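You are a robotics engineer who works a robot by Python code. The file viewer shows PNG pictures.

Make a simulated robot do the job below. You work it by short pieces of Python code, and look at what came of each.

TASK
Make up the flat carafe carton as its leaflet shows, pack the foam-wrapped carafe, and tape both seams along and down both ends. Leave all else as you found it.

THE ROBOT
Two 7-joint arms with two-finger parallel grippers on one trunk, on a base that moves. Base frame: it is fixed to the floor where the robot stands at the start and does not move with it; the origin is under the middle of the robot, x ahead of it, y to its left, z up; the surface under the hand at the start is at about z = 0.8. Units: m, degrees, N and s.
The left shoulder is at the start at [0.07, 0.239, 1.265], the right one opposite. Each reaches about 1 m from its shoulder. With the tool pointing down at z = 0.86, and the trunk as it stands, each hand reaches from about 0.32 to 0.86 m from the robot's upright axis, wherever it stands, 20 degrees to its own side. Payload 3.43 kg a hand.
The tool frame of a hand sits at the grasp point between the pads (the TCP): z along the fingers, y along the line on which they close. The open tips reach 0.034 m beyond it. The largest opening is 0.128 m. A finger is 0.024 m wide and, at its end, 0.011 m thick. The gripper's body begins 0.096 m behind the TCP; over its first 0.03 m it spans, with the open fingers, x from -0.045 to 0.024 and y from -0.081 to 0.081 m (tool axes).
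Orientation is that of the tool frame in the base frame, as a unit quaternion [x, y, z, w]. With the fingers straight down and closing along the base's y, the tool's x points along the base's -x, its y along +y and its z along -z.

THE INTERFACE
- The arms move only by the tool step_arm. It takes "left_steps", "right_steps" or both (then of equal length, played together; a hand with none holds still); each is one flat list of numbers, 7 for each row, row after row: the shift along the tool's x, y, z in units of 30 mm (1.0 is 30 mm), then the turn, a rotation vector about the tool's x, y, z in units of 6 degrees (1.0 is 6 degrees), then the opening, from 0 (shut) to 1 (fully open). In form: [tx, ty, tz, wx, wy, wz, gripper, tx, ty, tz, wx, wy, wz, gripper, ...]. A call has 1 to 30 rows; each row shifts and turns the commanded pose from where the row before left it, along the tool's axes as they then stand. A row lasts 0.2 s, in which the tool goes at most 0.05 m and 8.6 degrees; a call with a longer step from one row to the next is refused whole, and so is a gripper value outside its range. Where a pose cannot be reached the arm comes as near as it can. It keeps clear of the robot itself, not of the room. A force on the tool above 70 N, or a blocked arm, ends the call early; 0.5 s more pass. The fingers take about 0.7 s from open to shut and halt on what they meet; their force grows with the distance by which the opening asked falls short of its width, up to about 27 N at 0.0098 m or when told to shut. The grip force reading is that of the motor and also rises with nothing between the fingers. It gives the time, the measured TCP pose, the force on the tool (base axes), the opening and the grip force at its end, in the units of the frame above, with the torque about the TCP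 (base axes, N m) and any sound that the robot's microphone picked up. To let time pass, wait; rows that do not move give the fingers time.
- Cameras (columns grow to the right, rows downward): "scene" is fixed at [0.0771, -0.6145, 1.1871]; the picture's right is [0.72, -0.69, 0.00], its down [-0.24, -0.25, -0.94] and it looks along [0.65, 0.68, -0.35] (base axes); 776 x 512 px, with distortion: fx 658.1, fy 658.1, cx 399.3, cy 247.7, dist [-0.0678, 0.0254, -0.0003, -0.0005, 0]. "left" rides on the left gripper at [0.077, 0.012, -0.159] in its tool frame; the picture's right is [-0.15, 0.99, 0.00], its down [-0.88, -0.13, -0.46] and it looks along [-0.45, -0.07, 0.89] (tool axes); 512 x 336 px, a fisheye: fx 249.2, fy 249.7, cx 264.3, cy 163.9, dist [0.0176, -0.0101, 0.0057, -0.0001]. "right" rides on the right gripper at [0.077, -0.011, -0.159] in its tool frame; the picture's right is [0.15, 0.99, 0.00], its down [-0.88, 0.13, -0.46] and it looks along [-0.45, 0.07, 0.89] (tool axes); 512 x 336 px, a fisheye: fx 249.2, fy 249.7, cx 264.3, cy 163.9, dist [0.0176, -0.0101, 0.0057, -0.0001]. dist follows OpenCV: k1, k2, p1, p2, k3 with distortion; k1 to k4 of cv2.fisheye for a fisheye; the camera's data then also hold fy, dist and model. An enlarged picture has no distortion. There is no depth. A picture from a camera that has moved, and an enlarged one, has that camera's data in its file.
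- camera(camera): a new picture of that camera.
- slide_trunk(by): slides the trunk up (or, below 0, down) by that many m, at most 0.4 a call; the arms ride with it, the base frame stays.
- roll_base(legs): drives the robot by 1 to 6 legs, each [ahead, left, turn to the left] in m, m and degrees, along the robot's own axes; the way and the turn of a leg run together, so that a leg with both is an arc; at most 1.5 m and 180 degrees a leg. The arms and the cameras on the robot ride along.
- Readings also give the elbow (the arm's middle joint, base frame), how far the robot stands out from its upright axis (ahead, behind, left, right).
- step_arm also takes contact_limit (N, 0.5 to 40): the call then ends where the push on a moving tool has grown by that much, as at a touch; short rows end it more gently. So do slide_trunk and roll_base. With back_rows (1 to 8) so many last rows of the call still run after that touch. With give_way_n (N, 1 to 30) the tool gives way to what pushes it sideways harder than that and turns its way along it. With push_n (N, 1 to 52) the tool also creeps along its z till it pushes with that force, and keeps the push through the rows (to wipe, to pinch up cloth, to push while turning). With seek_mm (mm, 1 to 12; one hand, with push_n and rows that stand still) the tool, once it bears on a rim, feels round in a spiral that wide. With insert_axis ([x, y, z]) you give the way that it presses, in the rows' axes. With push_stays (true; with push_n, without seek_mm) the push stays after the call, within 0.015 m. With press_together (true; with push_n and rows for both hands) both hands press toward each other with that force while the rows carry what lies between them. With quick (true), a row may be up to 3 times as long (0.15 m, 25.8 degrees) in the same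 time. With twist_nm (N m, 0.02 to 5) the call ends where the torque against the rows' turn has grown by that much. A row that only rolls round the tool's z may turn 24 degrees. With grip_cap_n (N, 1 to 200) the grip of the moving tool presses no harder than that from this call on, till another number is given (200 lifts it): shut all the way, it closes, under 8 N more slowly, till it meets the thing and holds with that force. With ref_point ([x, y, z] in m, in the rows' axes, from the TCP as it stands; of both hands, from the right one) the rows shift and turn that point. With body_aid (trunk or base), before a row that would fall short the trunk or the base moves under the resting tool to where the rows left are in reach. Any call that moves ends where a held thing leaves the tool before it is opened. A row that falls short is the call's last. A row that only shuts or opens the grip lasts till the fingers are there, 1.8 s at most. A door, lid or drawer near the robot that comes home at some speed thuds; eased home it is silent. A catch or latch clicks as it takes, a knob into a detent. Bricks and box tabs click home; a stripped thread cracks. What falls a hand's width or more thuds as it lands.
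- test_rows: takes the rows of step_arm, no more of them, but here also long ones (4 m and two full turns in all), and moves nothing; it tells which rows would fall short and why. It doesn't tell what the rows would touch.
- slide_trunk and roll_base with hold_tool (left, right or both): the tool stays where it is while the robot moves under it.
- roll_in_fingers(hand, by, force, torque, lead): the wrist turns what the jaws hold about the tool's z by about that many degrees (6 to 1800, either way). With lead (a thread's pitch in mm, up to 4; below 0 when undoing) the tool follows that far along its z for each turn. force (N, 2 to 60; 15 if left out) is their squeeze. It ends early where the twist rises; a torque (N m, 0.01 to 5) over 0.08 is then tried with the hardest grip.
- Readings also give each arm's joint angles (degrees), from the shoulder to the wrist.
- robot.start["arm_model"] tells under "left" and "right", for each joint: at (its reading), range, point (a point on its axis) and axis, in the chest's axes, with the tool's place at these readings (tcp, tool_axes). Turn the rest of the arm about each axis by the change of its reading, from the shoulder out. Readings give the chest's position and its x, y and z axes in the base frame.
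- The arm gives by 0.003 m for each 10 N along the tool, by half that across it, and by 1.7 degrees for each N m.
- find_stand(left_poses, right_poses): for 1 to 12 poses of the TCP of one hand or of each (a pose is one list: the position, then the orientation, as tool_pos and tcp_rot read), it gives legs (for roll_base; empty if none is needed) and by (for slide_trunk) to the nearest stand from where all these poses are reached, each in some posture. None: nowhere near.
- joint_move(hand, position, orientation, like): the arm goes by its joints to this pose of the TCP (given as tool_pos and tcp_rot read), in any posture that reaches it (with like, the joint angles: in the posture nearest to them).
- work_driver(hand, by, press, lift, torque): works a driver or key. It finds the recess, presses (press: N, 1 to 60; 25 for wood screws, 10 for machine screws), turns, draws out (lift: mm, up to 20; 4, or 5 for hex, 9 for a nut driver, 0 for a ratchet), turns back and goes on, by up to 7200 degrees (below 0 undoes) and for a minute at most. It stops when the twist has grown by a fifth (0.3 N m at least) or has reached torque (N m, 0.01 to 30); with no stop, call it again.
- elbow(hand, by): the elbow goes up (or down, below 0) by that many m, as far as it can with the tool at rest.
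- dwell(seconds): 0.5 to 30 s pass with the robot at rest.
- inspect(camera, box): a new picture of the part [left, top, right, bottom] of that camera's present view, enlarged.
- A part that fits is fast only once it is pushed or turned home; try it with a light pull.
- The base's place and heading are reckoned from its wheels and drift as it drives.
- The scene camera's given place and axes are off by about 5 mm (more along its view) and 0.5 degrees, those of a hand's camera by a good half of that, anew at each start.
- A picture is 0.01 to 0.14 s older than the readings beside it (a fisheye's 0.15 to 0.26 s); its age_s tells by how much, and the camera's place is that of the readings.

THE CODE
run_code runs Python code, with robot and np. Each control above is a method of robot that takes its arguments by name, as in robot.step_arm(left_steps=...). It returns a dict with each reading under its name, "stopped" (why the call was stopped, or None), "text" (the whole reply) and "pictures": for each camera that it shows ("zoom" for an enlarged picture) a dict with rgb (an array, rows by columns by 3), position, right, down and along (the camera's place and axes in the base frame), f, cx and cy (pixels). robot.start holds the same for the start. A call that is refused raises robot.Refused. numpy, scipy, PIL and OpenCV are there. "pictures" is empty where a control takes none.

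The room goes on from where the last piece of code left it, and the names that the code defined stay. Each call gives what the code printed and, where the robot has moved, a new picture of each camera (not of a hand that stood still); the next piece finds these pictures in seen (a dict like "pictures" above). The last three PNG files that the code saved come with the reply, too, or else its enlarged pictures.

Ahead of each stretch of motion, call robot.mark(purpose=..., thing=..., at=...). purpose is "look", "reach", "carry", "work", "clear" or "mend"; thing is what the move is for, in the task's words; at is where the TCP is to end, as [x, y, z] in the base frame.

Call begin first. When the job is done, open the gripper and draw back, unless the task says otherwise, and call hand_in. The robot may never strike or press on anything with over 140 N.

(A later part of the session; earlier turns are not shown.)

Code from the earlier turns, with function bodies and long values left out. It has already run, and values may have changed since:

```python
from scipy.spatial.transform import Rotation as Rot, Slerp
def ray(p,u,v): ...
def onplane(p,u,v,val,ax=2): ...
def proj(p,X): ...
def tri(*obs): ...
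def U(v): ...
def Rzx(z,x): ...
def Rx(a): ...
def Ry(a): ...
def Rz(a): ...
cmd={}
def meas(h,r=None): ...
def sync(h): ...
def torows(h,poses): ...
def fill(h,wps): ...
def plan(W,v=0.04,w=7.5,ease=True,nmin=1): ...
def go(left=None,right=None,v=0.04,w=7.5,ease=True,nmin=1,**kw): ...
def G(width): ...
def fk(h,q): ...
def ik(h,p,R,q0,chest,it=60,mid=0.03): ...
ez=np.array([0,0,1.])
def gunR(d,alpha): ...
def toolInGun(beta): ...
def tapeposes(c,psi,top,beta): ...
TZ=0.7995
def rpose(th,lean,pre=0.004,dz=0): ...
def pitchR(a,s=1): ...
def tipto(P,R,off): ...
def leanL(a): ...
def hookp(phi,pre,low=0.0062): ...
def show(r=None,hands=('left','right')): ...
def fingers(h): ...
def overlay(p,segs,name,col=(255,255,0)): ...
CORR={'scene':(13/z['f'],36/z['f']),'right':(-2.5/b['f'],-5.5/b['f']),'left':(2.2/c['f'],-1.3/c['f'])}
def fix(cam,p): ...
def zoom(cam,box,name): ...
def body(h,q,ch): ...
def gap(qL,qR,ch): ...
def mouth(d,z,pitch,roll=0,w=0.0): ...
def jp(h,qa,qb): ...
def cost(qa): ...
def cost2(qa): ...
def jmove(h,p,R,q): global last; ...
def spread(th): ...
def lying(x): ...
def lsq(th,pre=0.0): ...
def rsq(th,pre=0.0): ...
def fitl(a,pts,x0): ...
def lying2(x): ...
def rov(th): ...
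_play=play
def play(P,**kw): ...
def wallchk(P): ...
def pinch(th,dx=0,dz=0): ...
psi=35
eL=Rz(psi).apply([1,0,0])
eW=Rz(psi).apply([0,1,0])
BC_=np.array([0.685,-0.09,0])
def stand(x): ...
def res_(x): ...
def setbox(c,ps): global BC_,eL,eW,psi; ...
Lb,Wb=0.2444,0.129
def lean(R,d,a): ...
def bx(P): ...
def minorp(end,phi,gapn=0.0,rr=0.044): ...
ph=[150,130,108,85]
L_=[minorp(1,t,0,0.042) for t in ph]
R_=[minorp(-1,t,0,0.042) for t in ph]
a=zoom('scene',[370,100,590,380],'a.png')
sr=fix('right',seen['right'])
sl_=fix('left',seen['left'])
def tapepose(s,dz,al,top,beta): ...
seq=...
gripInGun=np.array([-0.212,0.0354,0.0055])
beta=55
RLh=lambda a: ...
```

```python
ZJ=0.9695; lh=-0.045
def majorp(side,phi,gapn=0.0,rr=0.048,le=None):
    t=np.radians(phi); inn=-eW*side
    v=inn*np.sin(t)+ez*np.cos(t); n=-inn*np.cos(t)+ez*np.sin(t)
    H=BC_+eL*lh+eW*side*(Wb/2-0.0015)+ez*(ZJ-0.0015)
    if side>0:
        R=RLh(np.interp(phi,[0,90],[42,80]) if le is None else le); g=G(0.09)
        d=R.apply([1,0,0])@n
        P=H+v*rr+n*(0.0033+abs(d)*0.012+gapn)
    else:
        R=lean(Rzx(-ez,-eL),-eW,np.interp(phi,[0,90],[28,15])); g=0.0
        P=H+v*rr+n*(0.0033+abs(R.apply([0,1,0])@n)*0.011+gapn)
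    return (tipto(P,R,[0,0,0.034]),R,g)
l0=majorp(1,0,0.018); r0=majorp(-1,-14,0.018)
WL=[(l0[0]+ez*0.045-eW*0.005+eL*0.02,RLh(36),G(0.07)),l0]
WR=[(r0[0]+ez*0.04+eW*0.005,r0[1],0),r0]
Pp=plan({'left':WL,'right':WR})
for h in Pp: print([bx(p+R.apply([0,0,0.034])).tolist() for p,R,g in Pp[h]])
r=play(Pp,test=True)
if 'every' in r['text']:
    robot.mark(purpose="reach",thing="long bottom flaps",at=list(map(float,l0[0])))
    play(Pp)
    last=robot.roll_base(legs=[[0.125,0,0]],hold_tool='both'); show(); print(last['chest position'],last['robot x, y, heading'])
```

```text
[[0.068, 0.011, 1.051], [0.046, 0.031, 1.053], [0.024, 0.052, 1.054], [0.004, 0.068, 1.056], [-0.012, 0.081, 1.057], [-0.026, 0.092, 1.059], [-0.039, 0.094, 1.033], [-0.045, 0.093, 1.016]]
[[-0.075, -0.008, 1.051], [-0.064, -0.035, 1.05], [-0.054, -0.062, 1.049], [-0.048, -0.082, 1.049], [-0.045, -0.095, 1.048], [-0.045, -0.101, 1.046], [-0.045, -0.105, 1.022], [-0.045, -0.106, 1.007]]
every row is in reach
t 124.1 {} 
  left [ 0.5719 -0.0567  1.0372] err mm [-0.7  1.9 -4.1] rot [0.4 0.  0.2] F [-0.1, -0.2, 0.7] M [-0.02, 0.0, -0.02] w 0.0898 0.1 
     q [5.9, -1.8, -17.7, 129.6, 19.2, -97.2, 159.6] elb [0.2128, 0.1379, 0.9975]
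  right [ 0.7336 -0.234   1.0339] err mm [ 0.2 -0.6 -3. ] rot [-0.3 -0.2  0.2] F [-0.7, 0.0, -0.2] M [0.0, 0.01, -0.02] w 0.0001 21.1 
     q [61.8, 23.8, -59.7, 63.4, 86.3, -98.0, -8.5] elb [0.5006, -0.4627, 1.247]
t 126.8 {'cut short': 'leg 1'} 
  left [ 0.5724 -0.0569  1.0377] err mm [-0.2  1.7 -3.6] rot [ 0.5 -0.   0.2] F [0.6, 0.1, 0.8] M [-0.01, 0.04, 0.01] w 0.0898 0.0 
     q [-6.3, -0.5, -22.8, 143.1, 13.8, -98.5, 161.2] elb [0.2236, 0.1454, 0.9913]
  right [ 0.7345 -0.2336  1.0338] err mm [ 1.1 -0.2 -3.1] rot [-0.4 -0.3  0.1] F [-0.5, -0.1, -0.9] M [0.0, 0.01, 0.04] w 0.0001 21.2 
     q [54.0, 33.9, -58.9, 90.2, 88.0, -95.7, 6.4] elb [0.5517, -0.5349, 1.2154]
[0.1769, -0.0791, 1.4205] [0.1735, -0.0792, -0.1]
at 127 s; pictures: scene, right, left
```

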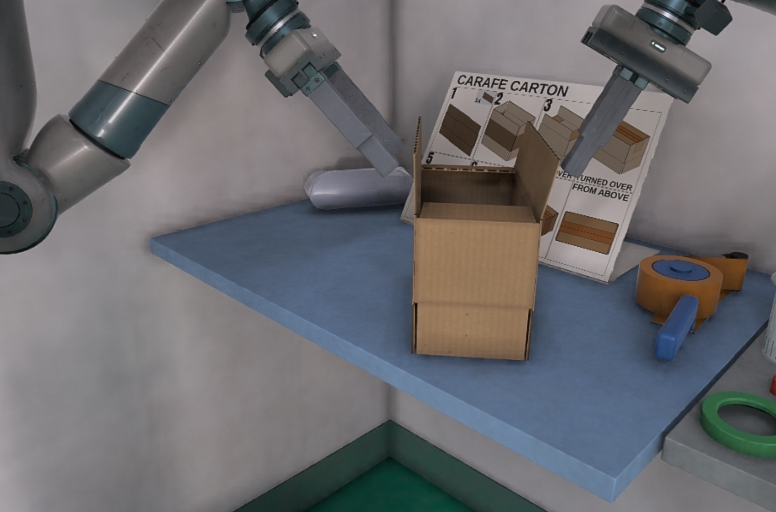

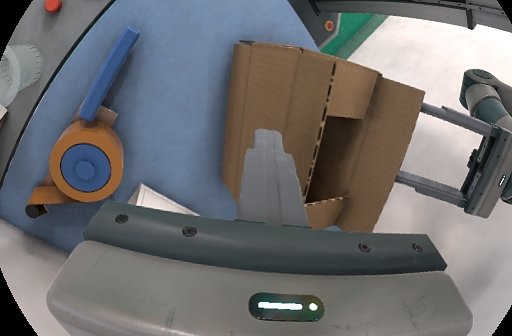

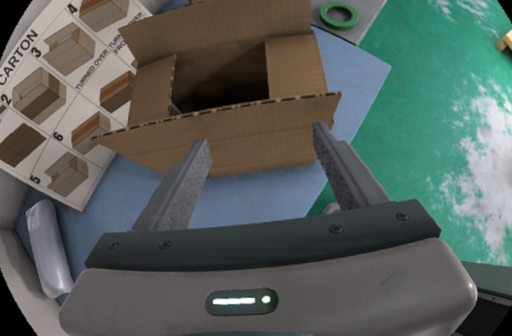

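```python
def boxsegs(z0=0.8665,z1=0.9695,extra=True):
    K=lambda i,j,z:BC_+eL*i*Lb/2+eW*j*Wb/2+ez*z
    s=[]
    for z in (z0,z1):
        s+=[(K(-1,-1,z),K(1,-1,z)),(K(1,-1,z),K(1,1,z)),(K(1,1,z),K(-1,1,z)),(K(-1,1,z),K(-1,-1,z))]
    s+=[(K(i,j,z0),K(i,j,z1)) for i in(-1,1) for j in (-1,1)]
    if extra: s.append((K(-1,0,z1),K(1,0,z1)))
    return s
sync('left');sync('right')
b=zoom('left',[80,0,360,190],'b.png'); c=zoom('right',[210,30,440,230],'c.png')
top=[(BC_+eL*-0.119+eW*Wb/2+ez*1.034,BC_+eL*0.119+eW*Wb/2+ez*1.034)]
overlay(b,boxsegs()+top,'b.png'); overlay(c,boxsegs()+top,'c.png')
g4=zoom('right',[15,15,150,225],'a.png')
ph=[0,10,20,30,40,50,60,70,80,88]
PF={'left':[majorp(1,0,0.008)]+[majorp(1,t) for t in ph],'right':[majorp(-1,-14,0.008)]+[majorp(-1,t-14*max(0,1-t/60)) for t in ph]}
play(PF,test=True)
```

```text
every row is in reach
at 127 s; pictures: scene, b.png, c.png, a.png
```

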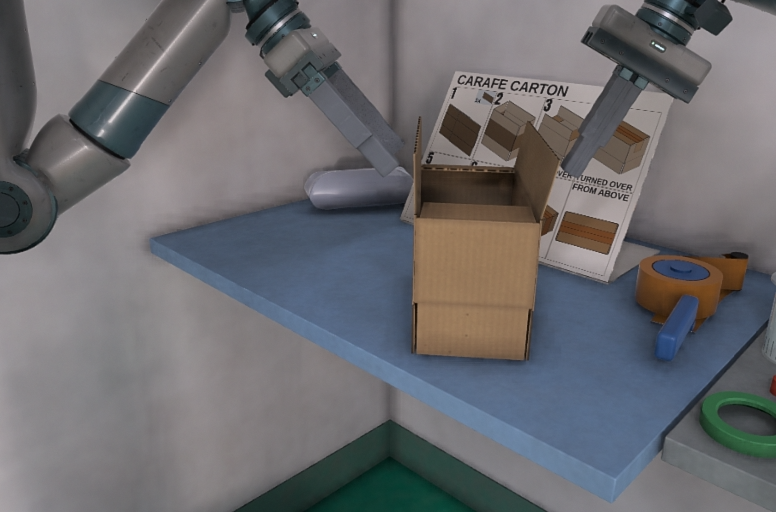

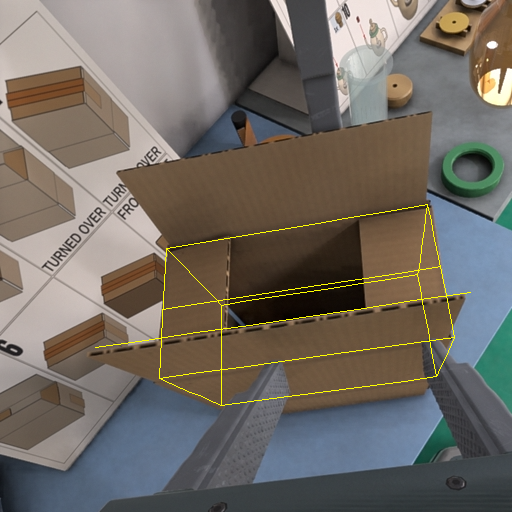

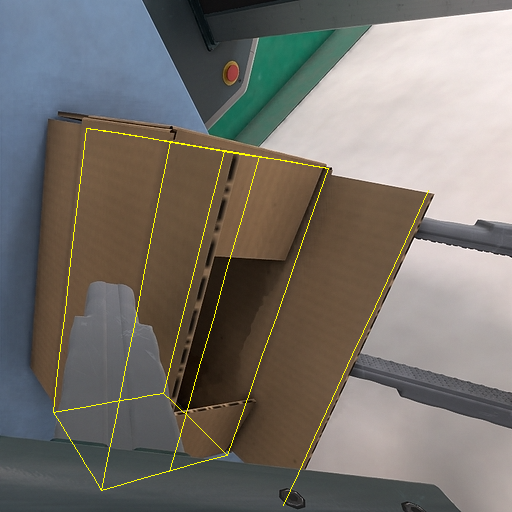

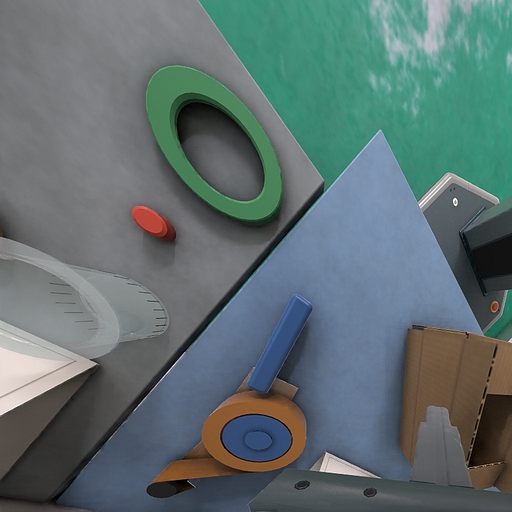

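```python
g5=zoom('right',[20,115,130,225],'a.png')
setbox(BC_+eL*0.001+eW*0.0015,42.6)
PF={'left':[majorp(1,0,0.008)]+[majorp(1,t) for t in ph],'right':[majorp(-1,-14,0.008)]+[majorp(-1,t-14*max(0,1-t/60)) for t in ph]}
robot.mark(purpose="work",thing="long bottom flaps",at=list(map(float,PF['left'][-1][0])))
r=play(PF,contact_limit=16)
```

```text
t 129.7 {'stopped in row 5 (left hand)': "the force on the tool changed by as much as was asked; the commanded pose now lies on the row's line, as far along as the tool got"} stopped in row 5 (left hand): the force on the tool changed by as much as was asked; the c
  left [ 0.5936 -0.0832  1.0372] err mm [-24.   22.9  46.1] rot [20.9 19.1 -0.7] F [-4.5, 2.7, 0.8] M [0.05, 0.02, -0.2] w 0.0898 1.1 
     q [-10.8, -7.1, -17.3, 138.9, 17.5, -87.1, 150.1] elb [0.1925, 0.0999, 0.9994]
  right [ 0.7102 -0.2033  1.0496] err mm [ 43.  -43.3  41.3] rot [ 7.7  6.4 -0.5] F [5.2, -2.2, -0.7] M [-0.1, -0.15, -0.05] w 0.0001 20.9 
     q [53.8, 33.4, -59.4, 98.4, 86.0, -95.1, 15.2] elb [0.5509, -0.5309, 1.2132]
at 130 s; pictures: scene, right, left, a.png
```

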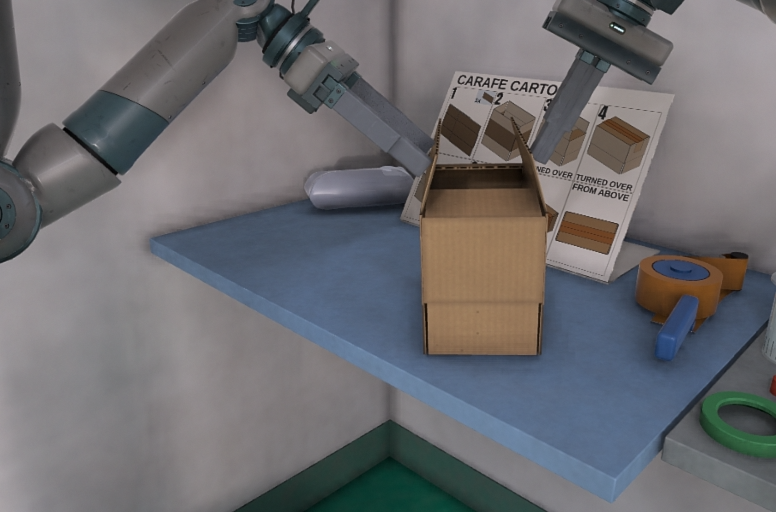

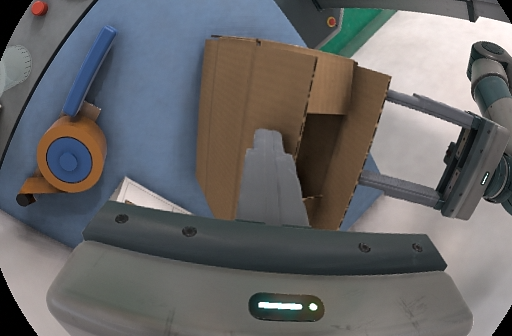

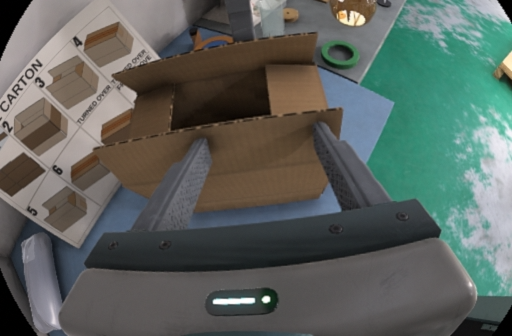

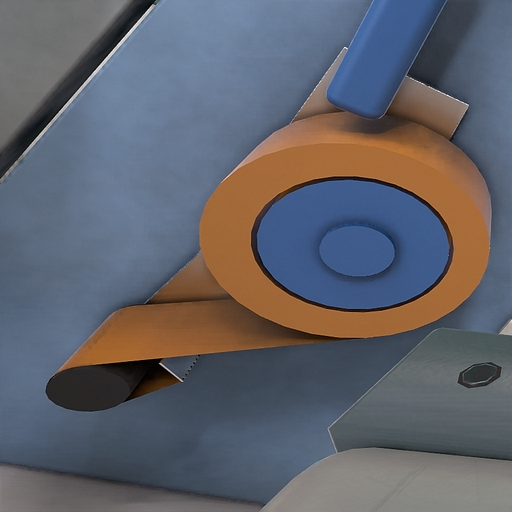

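```python
a=zoom('scene',[405,110,565,235],'a.png'); b=zoom('left',[85,20,355,180],'b.png'); c=zoom('right',[280,40,400,230],'c.png')
```

```text
at 130 s; pictures: a.png, b.png, c.png
```

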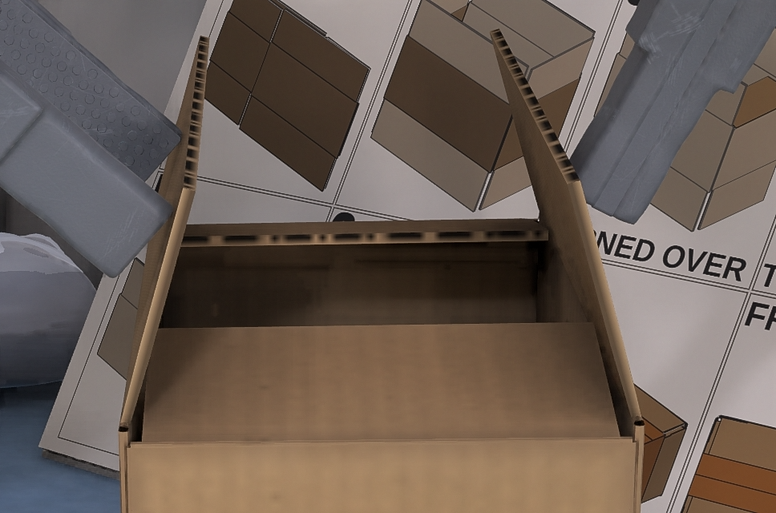

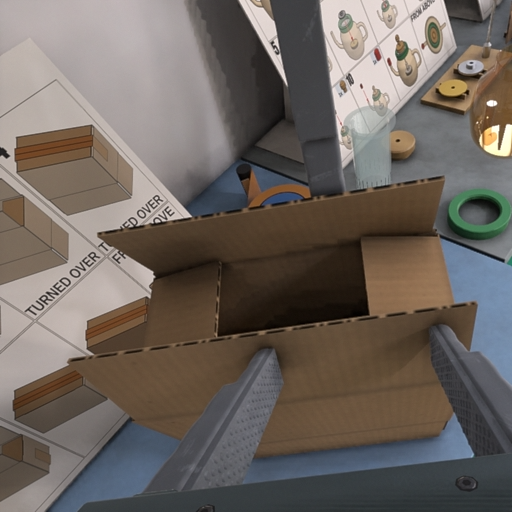

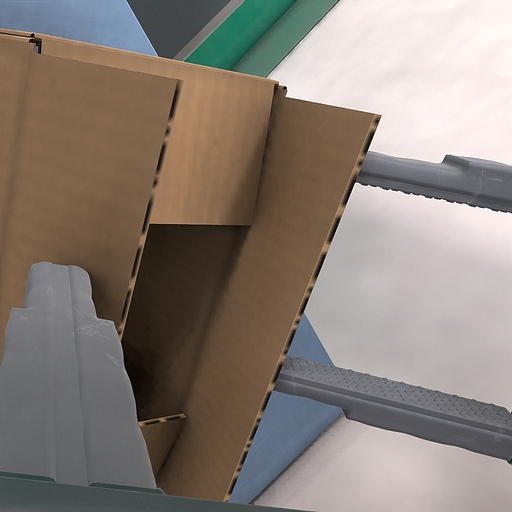

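```python
for n,o in [('near R',[(a,639,423),(b,437,236),(c,36,40)]),('near L',[(a,123,429),(c,284,89)]),('far R',[(a,541,219),(b,156,278)]),('near minor edge R',[(a,594,322),(b,361,239)]),('far minor edge R',[(a,548,231),(b,218,263)]),('L far top',[(a,204,38),(b,68,362)]),('L near top',[(a,190,185),(b,475,304),(c,378,115)])]:
    X,e=tri(*o); print(n,X,bx(X),e)
nr=tri((a,639,423),(b,437,236),(c,36,40))[0]; nl=tri((a,123,429),(c,284,89))[0]; fr=tri((a,541,219),(b,156,278))[0]
d=fr-nr; setbox((fr+nl)/2,np.degrees(np.arctan2(d[1],d[0]))); print(BC_,psi)
RRm=lambda a_: lean(Rzx(-ez,-eW),-eW,a_)
def ledge(phi,pre=0.0,over=0.017,w=0.09,le=86):
    t=np.radians(phi); v=-eW*np.sin(t)+ez*np.cos(t); n=eW*np.cos(t)+ez*np.sin(t)
    H=BC_+eL*lh+eW*(Wb/2-0.0015)+ez*(ZJ-0.0015); R=RLh(le)
    return (tipto(H+v*0.0655+n*0.0033-ez*pre,R,[-0.012,0,0.034-over]),R,G(w))
def rhold(z): return (tipto(BC_-eW*0.028+ez*z,RRm(10),[0,0,0.034]),RRm(10),1.0)
pl,Rl,_=cmd['left']; pr,Rr,_=cmd['right']
l0=ledge(2,-0.012)
WL=[(pl+eW*0.022,Rl,None),(l0[0]+eW*0.025+ez*0.002,RLh(76),None),l0]
WR=[(pr-eW*0.028,Rr,0),(pr-eW*0.025+ez*0.05+eL*0.015,Slerp([0,1],Rot.concatenate([Rr,RRm(10)]))(0.35),G(0.02)),rhold(1.055)]
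Pp=plan({'left':WL,'right':WR})
r=play(Pp,test=True)
if 'every' in r['text']:
    robot.mark(purpose="mend",thing="short bottom flaps",at=list(map(float,rhold(0.97)[0])))
    play(Pp)
```

```text
near R [ 0.6407 -0.2497  0.9748] [-0.125 -0.072  0.975] [0.0027, 0.0033, 0.0023]
near L [ 0.5537 -0.1536  0.9715] [-0.124  0.057  0.972] [0.0011, 0.0011]
far R [ 0.826  -0.0862  0.9709] [ 0.122 -0.077  0.971] [0.0003, 0.0003]
near minor edge R [ 0.6867 -0.204   0.9849] [-0.06  -0.07   0.985] [0.0009, 0.0009]
far minor edge R [ 0.7769 -0.1238  0.9816] [ 0.06  -0.072  0.982] [0.0003, 0.0003]
L far top [ 0.7468 -0.0011  1.0318] [0.121 0.039 1.032] [0.0003, 0.0003]
L near top [ 0.5685 -0.1606  1.0341] [-0.118  0.042  1.034] [0.0014, 0.0025, 0.0026]
[ 0.6899 -0.1199  0.    ] 41.423706999347814
every row is in reach
t 133.3 {} 
  left [ 0.6059 -0.0895  1.062 ] err mm [2.8 0.1 3.3] rot [0.4 0.5 0.3] F [0.1, 0.2, 0.4] M [0.03, -0.01, 0.01] w 0.0897 0.0 
     q [-19.7, 2.7, -15.9, 128.0, 55.4, -39.7, 125.7] elb [0.1308, 0.1736, 1.0043]
  right [ 0.7083 -0.1459  1.0881] err mm [-4.  -0.6 -0.4] rot [0.5 1.1 0.7] F [0.6, -0.2, 0.8] M [0.02, -0.01, 0.02] w 0.1278 0.0 
     q [64.7, 26.5, -70.4, 104.5, 79.5, -97.3, -58.6] elb [0.6065, -0.4802, 1.2603]
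at 133 s; pictures: scene, right, left
```

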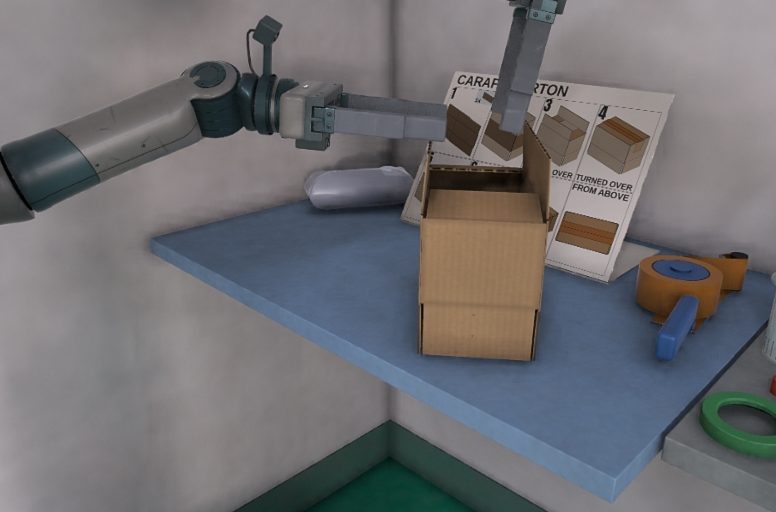

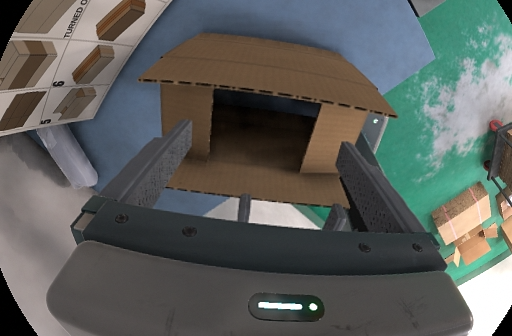

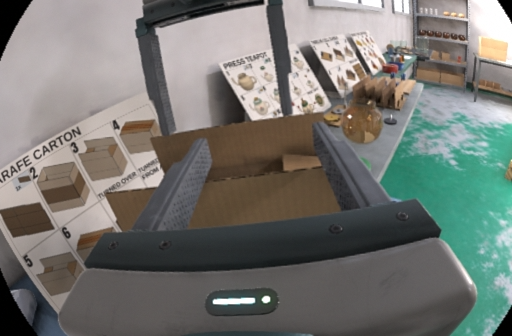

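```python
top=[(BC_+eL*-0.119+eW*Wb/2+ez*1.034,BC_+eL*0.119+eW*Wb/2+ez*1.034)]
a=zoom('scene',[390,85,590,235],'a.png'); overlay(a,fingers('left')+fingers('right')+boxsegs()+top,'a.png')
c=zoom('right',[130,20,410,215],'c.png'); overlay(c,boxsegs()+top,'c.png')
```

```text
at 133 s; pictures: a.png, c.png
```

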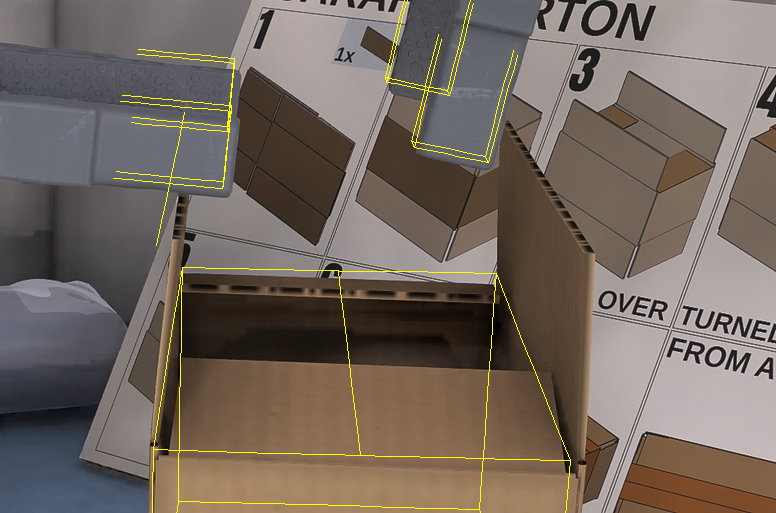

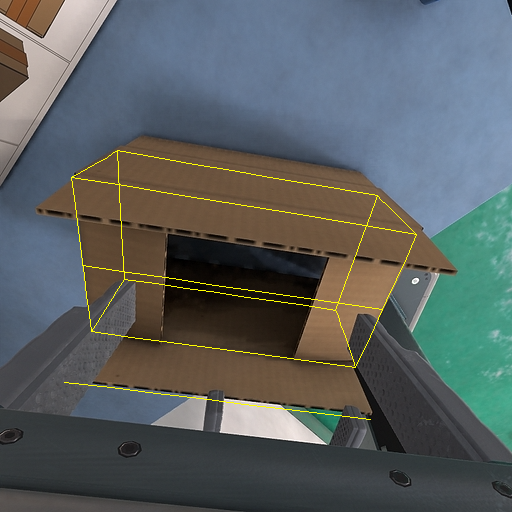

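```python
CORR['scene']=(CORR['scene'][0]-5/a['f'],CORR['scene'][1]-5/a['f'])
sync('left');sync('right')
robot.mark(purpose="work",thing="short bottom flaps",at=list(map(float,rhold(0.965)[0])))
go([ledge(5,-0.002)],[rhold(0.965)],v=0.02)
robot.mark(purpose="work",thing="long bottom flaps",at=list(map(float,ledge(54)[0])))
r=play({'left':[ledge(t,p_) for t,p_ in [(5,.0015),(8,.002),(14,.002),(22,.002),(31,.002),(40,.002),(48,.002),(54,.002)]]},contact_limit=18)
```

```text
t 135.0 {} 
  left [ 0.6057 -0.0925  1.0502] err mm [ 0.3 -0.4  1.5] rot [-0.3 -0.2  0.7] F [0.4, 1.3, 5.7] M [-0.06, -0.08, -0.01] w 0.0897 0.1 
     q [-19.9, 3.7, -17.0, 125.7, 58.3, -36.5, 122.6] elb [0.1268, 0.1771, 1.0075]
  right [ 0.7129 -0.1443  1.0001] err mm [0.6 1.  1.6] rot [ 0.2 -0.1 -0. ] F [1.7, 0.0, 1.3] M [0.0, -0.06, 0.11] w 0.1279 0.9 
     q [58.3, 26.1, -74.1, 99.8, 71.1, -90.4, -62.6] elb [0.5845, -0.4786, 1.219]
t 138.0 {} 
  left [ 0.6373 -0.1294  1.0243] err mm [-0.3 -0.8  4. ] rot [-0.5 -0.4  0.4] F [0.1, 0.6, 8.0] M [-0.02, -0.08, -0.04] w 0.0897 0.1 
     q [-15.1, 0.7, -19.8, 116.9, 59.0, -33.3, 118.8] elb [0.1604, 0.1544, 0.9997]
  right [ 0.7126 -0.1458  1.    ] err mm [ 0.3 -0.5  1.5] rot [ 0.2 -0.1 -0.2] F [0.1, 0.1, 2.0] M [0.01, -0.02, 0.02] w 0.1278 0.1 
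     q [58.3, 26.1, -74.1, 99.9, 71.1, -90.4, -62.5] elb [0.5847, -0.4773, 1.2203]
at 138 s; pictures: scene, right, left
```

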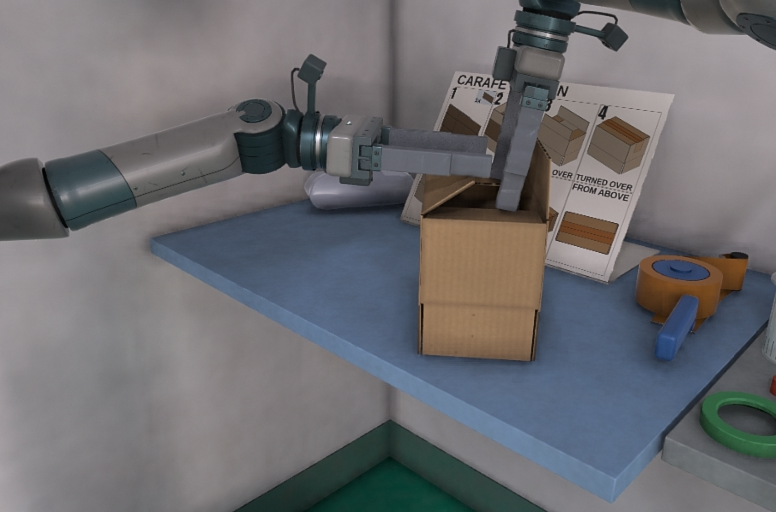

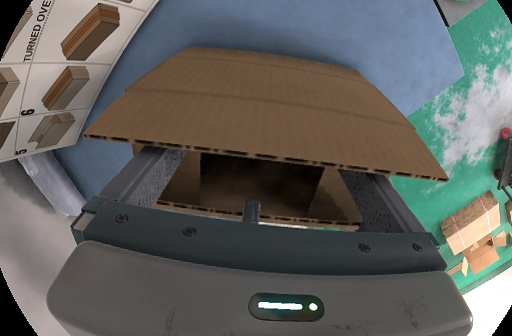

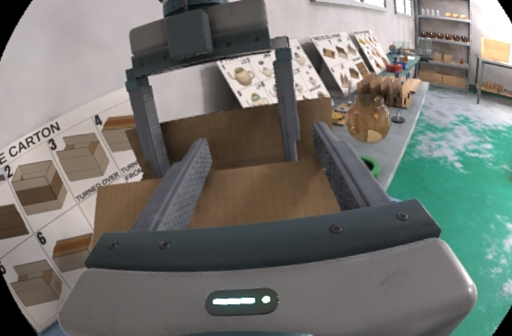

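```python
def rmaj(phi,gapn=0.0,rr=0.047):
    t=np.radians(phi); v=eW*np.sin(t)+ez*np.cos(t); n=-eW*np.cos(t)+ez*np.sin(t)
    H=BC_+eL*lh-eW*(Wb/2-0.0015)+ez*(ZJ-0.0015); R=RRm(np.interp(phi,[0,90],[28,15]))
    return (tipto(H+v*rr+n*(0.0033+abs(R.apply([1,0,0])@n)*0.012+gapn),R,[0,0,0.034]),R,G(0.04))
r0=rmaj(3,0.012)
WR=[(rhold(1.02)[0],RRm(10),1.0),(rhold(1.05)[0]-eW*0.012-eL*0.008,RRm(13),G(0.11)),(r0[0]+ez*0.038,RRm(25),G(0.055)),r0]
Pp=plan({'right':WR},v=0.03); print([bx(p+R.apply([0,0,0.034])).tolist() for p,R,g in Pp['right']])
robot.mark(purpose="reach",thing="long bottom flaps",at=list(map(float,r0[0])))
play(Pp,quiet=True)
ph=[3,12,22,32,42,52,62,72,82,88,89,89]; pl_=[54]*6+[55,58,66,76,84,88]
robot.mark(purpose="work",thing="long bottom flaps",at=list(map(float,rmaj(89)[0])))
r=play({'right':[rmaj(t) for t in ph],'left':[ledge(t,0.002) for t in pl_]},contact_limit=20)
```

```text
[[-0.0, -0.028, 0.977], [-0.0, -0.028, 1.003], [-0.001, -0.03, 1.033], [-0.012, -0.043, 1.051], [-0.033, -0.072, 1.052], [-0.045, -0.087, 1.054], [-0.045, -0.087, 1.033], [-0.045, -0.086, 1.016]]
t 144.8 {'stopped in row 10 (left hand)': "the force on the tool changed by as much as was asked; the commanded pose now lies on the row's line, as far along as the tool got"} stopped in row 10 (left hand): the force on the tool changed by as much as was asked; the 
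  left [ 0.6418 -0.1332  1.0121] err mm [-5.2  6.1 27.4] rot [0.3 0.2 0.3] F [-1.0, 0.3, 4.2] M [0.14, 0.17, -0.13] w 0.0897 0.1 
     q [-14.5, 0.7, -20.2, 115.1, 59.3, -32.9, 118.0] elb [0.1654, 0.1591, 0.9974]
  right [ 0.6787 -0.1742  1.0132] err mm [ 6.  -5.8  5.3] rot [-0.1 -0.5 -0. ] F [1.5, -2.0, 0.2] M [-0.02, 0.0, 0.02] w 0.0397 0.2 
     q [55.9, 32.2, -71.2, 106.9, 75.4, -89.9, -62.5] elb [0.5607, -0.5218, 1.214]
at 145 s; pictures: scene, right, left
```

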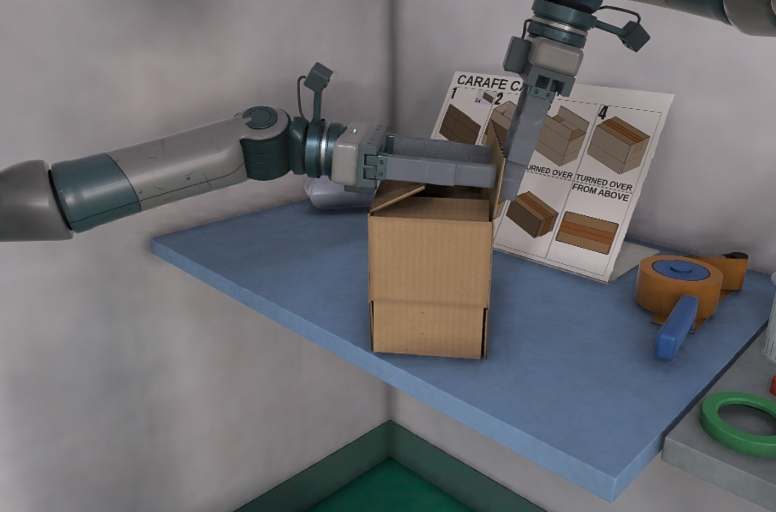

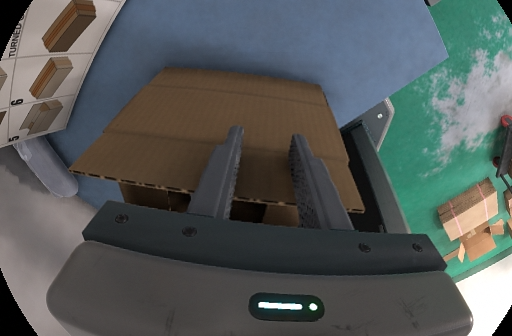

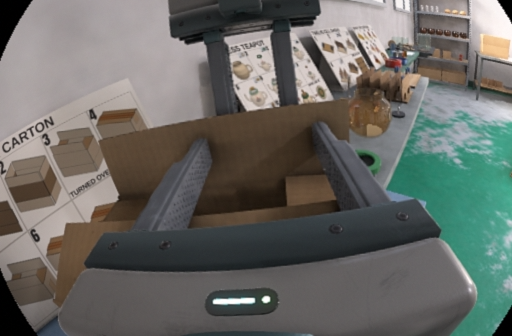

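```python
a=zoom('scene',[355,115,535,240],'a.png'); b=zoom('left',[40,80,370,260],'b.png'); c=zoom('right',[60,50,380,225],'c.png')
```

```text
at 145 s; pictures: a.png, b.png, c.png
```

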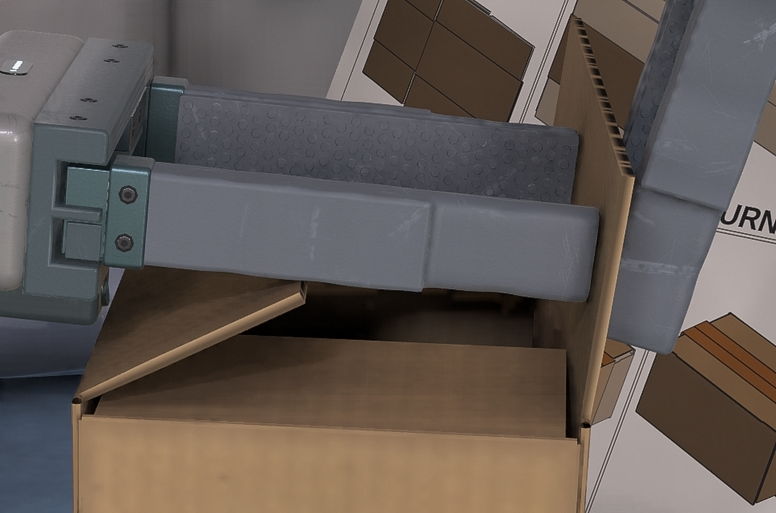

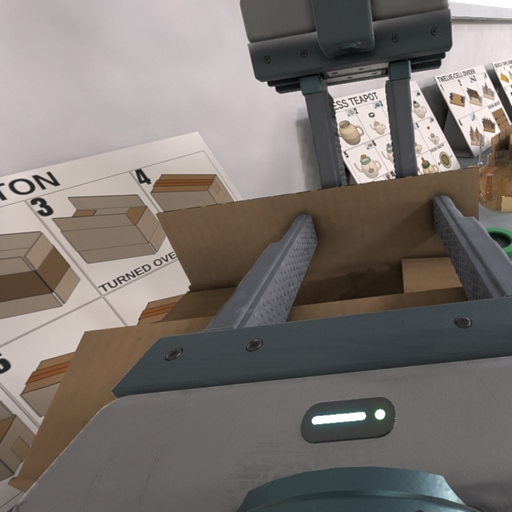

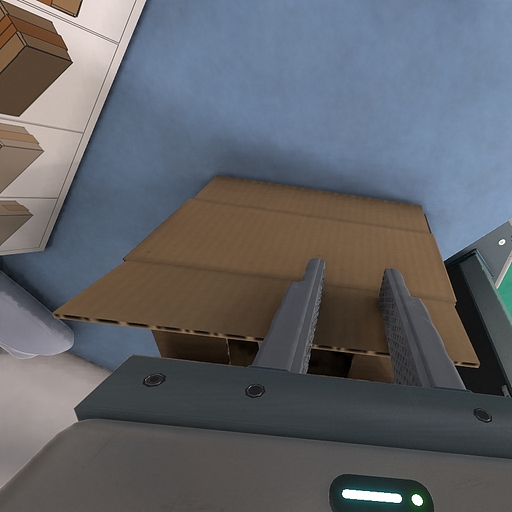

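```python
for n,o in [('near R',[(a,585,427),(c,457,303)]),('far R',[(b,189,288),(c,123,259)]),('R top near',[(a,629,176),(b,479,168),(c,479,366)]),('R top far',[(a,577,15),(b,157,212),(c,55,316)]),('near minor edge R',[(a,566,349),(b,402,259)])]:
    X,e=tri(*o); print(n,X,bx(X),e)
print(bx(onplane(a,77,401,0.9695)),onplane(a,77,401,0.9695))
sc=fix('scene',seen['scene']); print(onplane(sc,372,352,TZ),onplane(sc,485,359,TZ), onplane(sc,372,366,TZ))
```

```text
near R [ 0.6024 -0.2113  0.9707] [-0.126 -0.011  0.971] [0.0014, 0.0014]
far R [ 0.7857 -0.0503  0.972 ] [ 0.118 -0.011  0.972] [0.0007, 0.0007]
R top near [ 0.6108 -0.2143  1.0361] [-0.122 -0.019  1.036] [0.0012, 0.0011, 0.0014]
R top far [ 0.785  -0.0581  1.0374] [ 0.112 -0.017  1.037] [0.0013, 0.0021, 0.0016]
near minor edge R [ 0.649  -0.167   0.9747] [-0.062 -0.008  0.975] [0.0017, 0.0017]
[-0.109  0.124  0.97 ] [ 0.5262 -0.0991  0.9695]
[ 0.5235 -0.103   0.7995] [ 0.6066 -0.2054  0.7995] [ 0.5025 -0.1267  0.7995]
at 145 s; pictures: none, as the robot has not moved
```

```python
setbox(BC_+eW*0.0535-eL*0.004,41.4)
pl,Rl,_=cmd['left']; pr,Rr,_=cmd['right']
robot.mark(purpose="mend",thing="carafe carton",at=list(map(float,pl-eW*0.04)))
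go([(pl-eW*0.042,Rl,None)],[(pr-eW*0.04,Rr,None)],v=0.008)
a=zoom('scene',[355,100,575,380],'a.png')
```

```text
t 146.8 {} 
  left [ 0.6689 -0.1625  1.0126] err mm [-0.7  2.2  0.5] rot [-0.  -0.1  0.2] F [-3.1, 3.7, 3.5] M [0.22, 0.22, -0.04] w 0.0897 0.1 
     q [-10.8, -3.2, -21.0, 110.7, 56.5, -33.3, 118.4] elb [0.19, 0.1255, 0.997]
  right [ 0.7038 -0.2044  1.0121] err mm [-1.4 -0.2 -1.1] rot [0.  0.1 0. ] F [3.2, -3.5, -0.9] M [-0.09, -0.05, 0.07] w 0.0397 0.0 
     q [56.7, 34.4, -70.2, 102.8, 77.1, -89.6, -68.5] elb [0.5544, -0.5314, 1.2243]
at 147 s; pictures: scene, right, left, a.png
```

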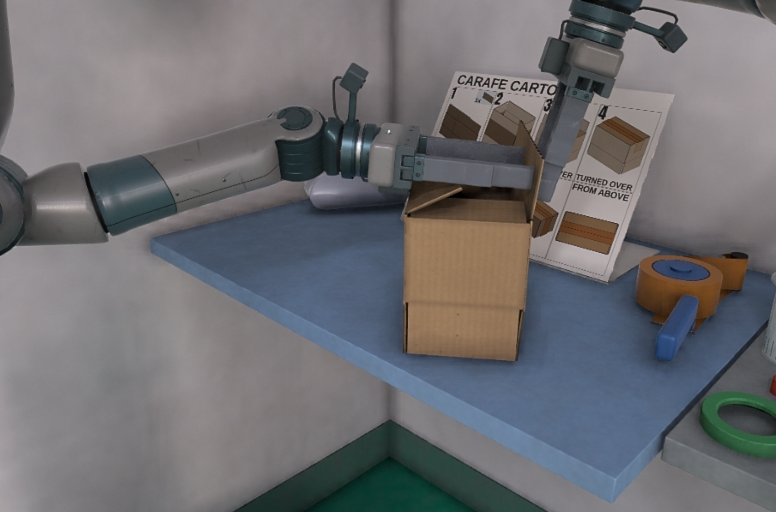

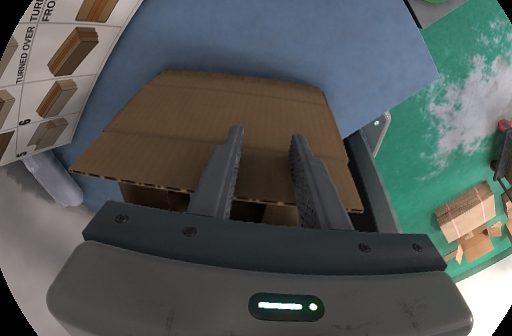

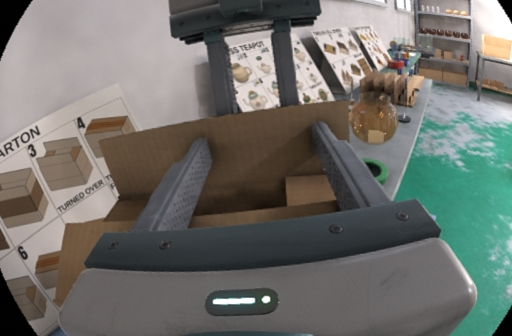

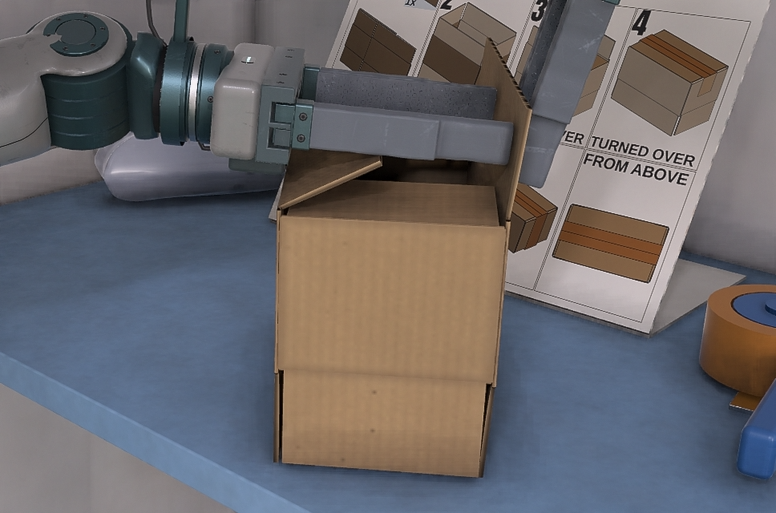

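```python
setbox(BC_-eW*0.04,41.4)
def ltip(w_,z,le,g=0.09,l_=None):
    R=RLh(le); return (tipto(BC_+eL*(lh if l_ is None else l_)+eW*w_+ez*z,R,[-0.012,0,0.034]),R,G(g))
p,R=meas('left'); print(bx(p+R.apply([-0.012,0,0.034]))); lh=-0.042
L_=[ltip(-0.058,1.006,86),ltip(-0.05,1.014,86),ltip(-0.025,1.016,85),ltip(0.005,1.016,83),ltip(0.021,1.013,81),ltip(0.024,1.006,80),ltip(0.019,0.996,79),ltip(0.015,0.986,78),ltip(0.013,0.976,78),ltip(0.013,0.969,78),ltip(0.013,0.966,78)]
R_=[rmaj(-6,0.006,0.03),rmaj(-4,0.008,0.04)]+[rmaj(-2,0.006)]*9
robot.mark(purpose="work",thing="long bottom flaps",at=list(map(float,L_[-1][0])))
r=play({'left':L_,'right':R_})
a=zoom('scene',[355,100,575,380],'a.png'); overlay(a,boxsegs(),'a.png')
```

```text
[-0.04  -0.065  0.998]
Traceback (most recent call last):
  File "code94", line 9, in <module>
    r=play({'left':L_,'right':R_})
  File "code59", line 8, in play
    wallchk(P); return _play(P,**kw)
                       ~~~~~^^^^^^^^
  File "code31", line 10, in play
    r=robot.step_arm(**{h+'_steps':torows(h,x[i:i+sz]) for h,x in P.items()},**kw)
Refused: row 1 steps farther than a row can; nothing moved
at 147 s; pictures: scene
```

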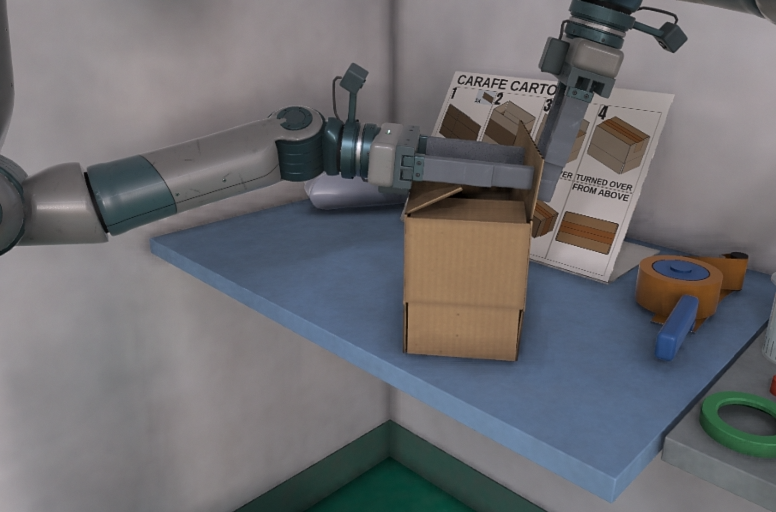

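```python
def mix(a_,b_,s): return (a_[0]*(1-s)+b_[0]*s,Slerp([0,1],Rot.concatenate([a_[1],b_[1]]))(s),a_[2]*(1-s)+b_[2]*s)
def subdiv(P):
    out={h:[] for h in P}; prev={h:cmd[h] for h in P}
    for i in range(len(next(iter(P.values())))):
        n=max(max(int(np.ceil(np.linalg.norm(P[h][i][0]-prev[h][0])/0.0496)),int(np.ceil(np.degrees((prev[h][1].inv()*P[h][i][1]).magnitude())/8.55)),1) for h in P)
        for h in P:
            out[h]+=[mix(prev[h],P[h][i],(k+1)/n) for k in range(n)]; prev[h]=P[h][i]
    return out
def play(P,**kw):
    wallchk(P); return _play(subdiv(P),**kw)
R_=[mix(cmd['right'],rmaj(-2,0.008),s) for s in (0.35,0.7)]+[rmaj(-2,0.008)]*9
r=play({'left':L_,'right':R_})
a=zoom('scene',[355,100,575,380],'a.png'); overlay(a,boxsegs(),'a.png')
```

```text
t 149.6 {} 
  left [ 0.6184 -0.1074  0.9873] err mm [ 0.9 -0.   2.5] rot [-0.7 -0.5  0.2] F [1.7, -0.2, 8.3] M [-0.03, 0.09, -0.12] w 0.0896 0.3 
     q [-18.0, 1.1, -16.9, 118.5, 52.8, -39.3, 123.0] elb [0.1398, 0.1599, 1.0026]
  right [ 0.7119 -0.2157  1.044 ] err mm [-2.4  1.5 -0.2] rot [0.3 0.3 0.1] F [-0.6, 0.5, 0.0] M [-0.03, -0.06, -0.02] w 0.0397 0.1 
     q [56.6, 35.9, -64.4, 95.3, 91.7, -90.5, -78.0] elb [0.5555, -0.5482, 1.2329]
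at 150 s; pictures: scene, right, left, a.png
```

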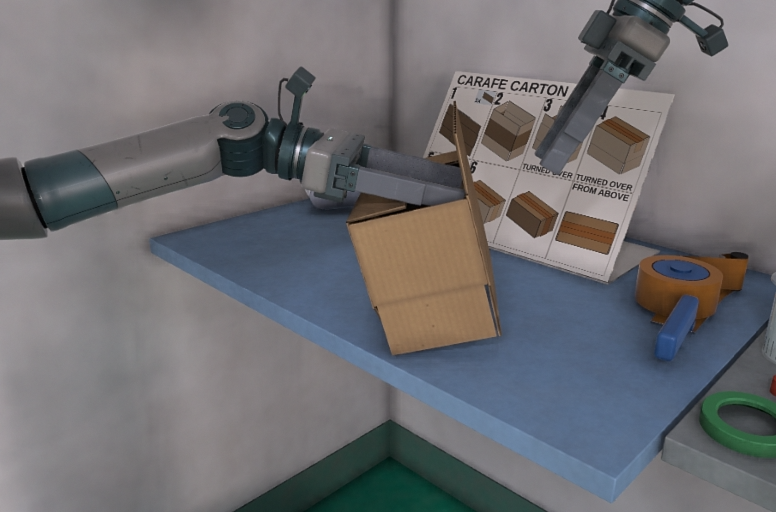

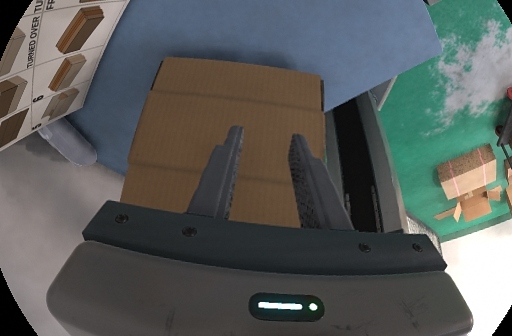

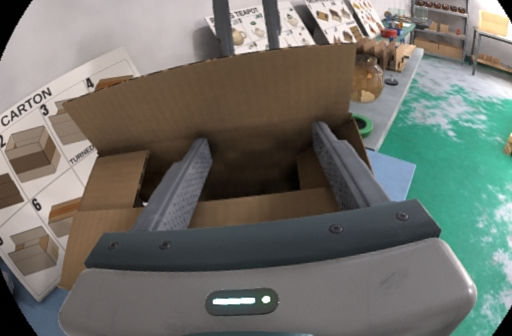

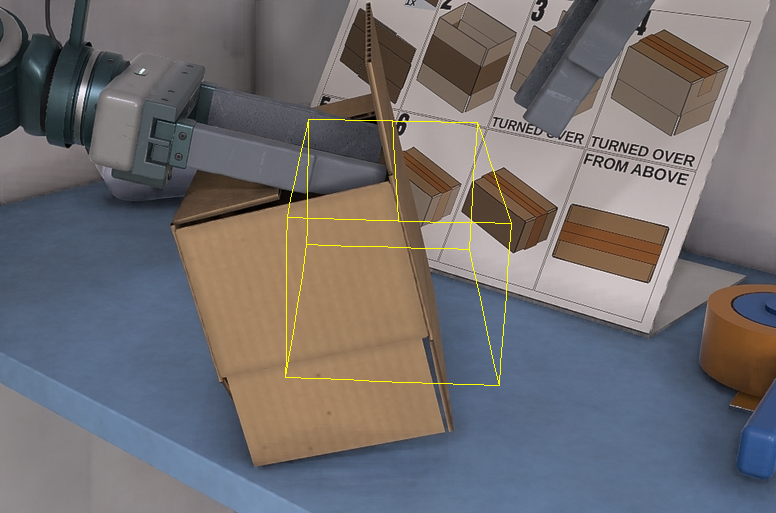

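```python
print(bx(onplane(a,255,465,TZ)))
L_=[ltip(0.008,0.969,79),ltip(0.0,0.9705,81),ltip(-0.01,0.9715,83),ltip(-0.02,0.972,85),ltip(-0.029,0.9715,87),ltip(-0.035,0.970,88),ltip(-0.036,0.968,88)]
robot.mark(purpose="mend",thing="carafe carton",at=list(map(float,L_[-1][0])))
r=play({'left':L_},contact_limit=15)
a=zoom('scene',[355,100,575,380],'a.png'); overlay(a,boxsegs(),'a.png')
```

```text
[-0.113  0.085  0.8  ]
t 152.1 {} 
  left [ 0.6487 -0.1423  0.9847] err mm [ 0.7 -0.3  3.5] rot [-0.3 -0.3  0. ] F [2.0, -1.0, 12.4] M [0.23, 0.23, 0.16] w 0.0895 0.0 
     q [-11.7, 4.1, -24.7, 107.1, 74.4, -24.2, 104.9] elb [0.182, 0.1756, 0.9955]
  right [ 0.7117 -0.216   1.044 ] err mm [-2.6  1.2 -0.2] rot [0.3 0.3 0.1] F [0.5, 0.2, -0.8] M [0.0, 0.01, -0.03] w 0.0397 0.2 
     q [56.5, 35.9, -64.5, 95.3, 91.6, -90.4, -78.1] elb [0.5531, -0.5445, 1.2296]
at 152 s; pictures: scene, left, a.png
```

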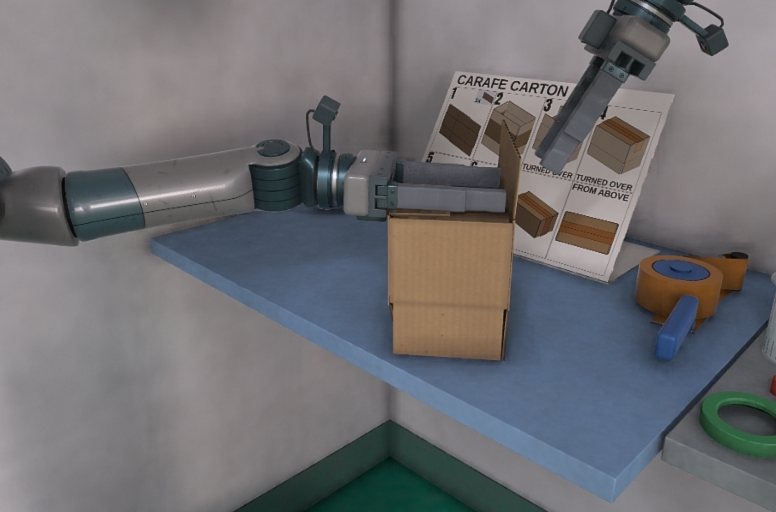

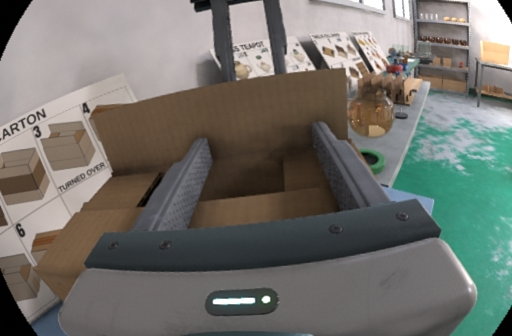

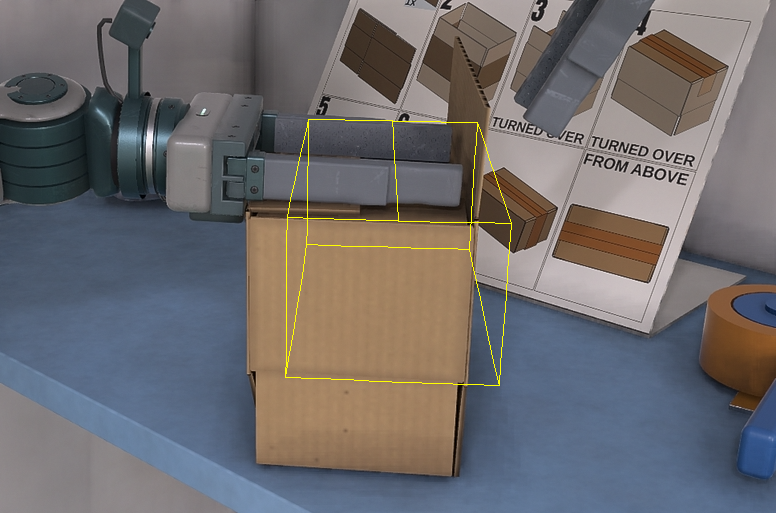

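```python
setbox(BC_+eW*0.0225,41.4)
L_=[ltip(-0.058,0.976,88),ltip(-0.056,0.992,87),ltip(-0.049,1.008,86),ltip(-0.039,1.022,86),ltip(-0.028,1.034,85),ltip(0.0,1.038,82),ltip(0.035,1.036,76)]
robot.mark(purpose="reach",thing="long bottom flaps",at=list(map(float,L_[-1][0])))
r=play({'left':L_,'right':[mix(cmd['right'],rmaj(0,0.008),s) for s in np.linspace(0,1,8)[1:]]})
a=zoom('scene',[355,100,575,380],'a.png'); overlay(a,boxsegs(),'a.png')
c=zoom('right',[60,40,400,225],'c.png'); overlay(c,boxsegs(),'c.png')
```

```text
t 154.3 {} 
  left [ 0.5883 -0.0744  1.0551] err mm [-0.2  0.1 -0.8] rot [-0.4 -0.3  0. ] F [-0.6, 0.2, -0.5] M [-0.02, 0.02, 0.01] w 0.0896 0.0 
     q [-21.2, 1.5, -13.2, 133.8, 45.3, -51.1, 134.4] elb [0.1151, 0.1627, 1.0098]
  right [ 0.6965 -0.1989  1.0443] err mm [-1.7  0.1 -0.7] rot [0.3 0.3 0.1] F [0.2, -0.2, -0.2] M [-0.01, -0.04, -0.03] w 0.0397 0.1 
     q [55.7, 35.4, -64.8, 98.5, 90.8, -89.7, -74.6] elb [0.55, -0.5429, 1.225]
at 154 s; pictures: scene, right, left, a.png, c.png
```

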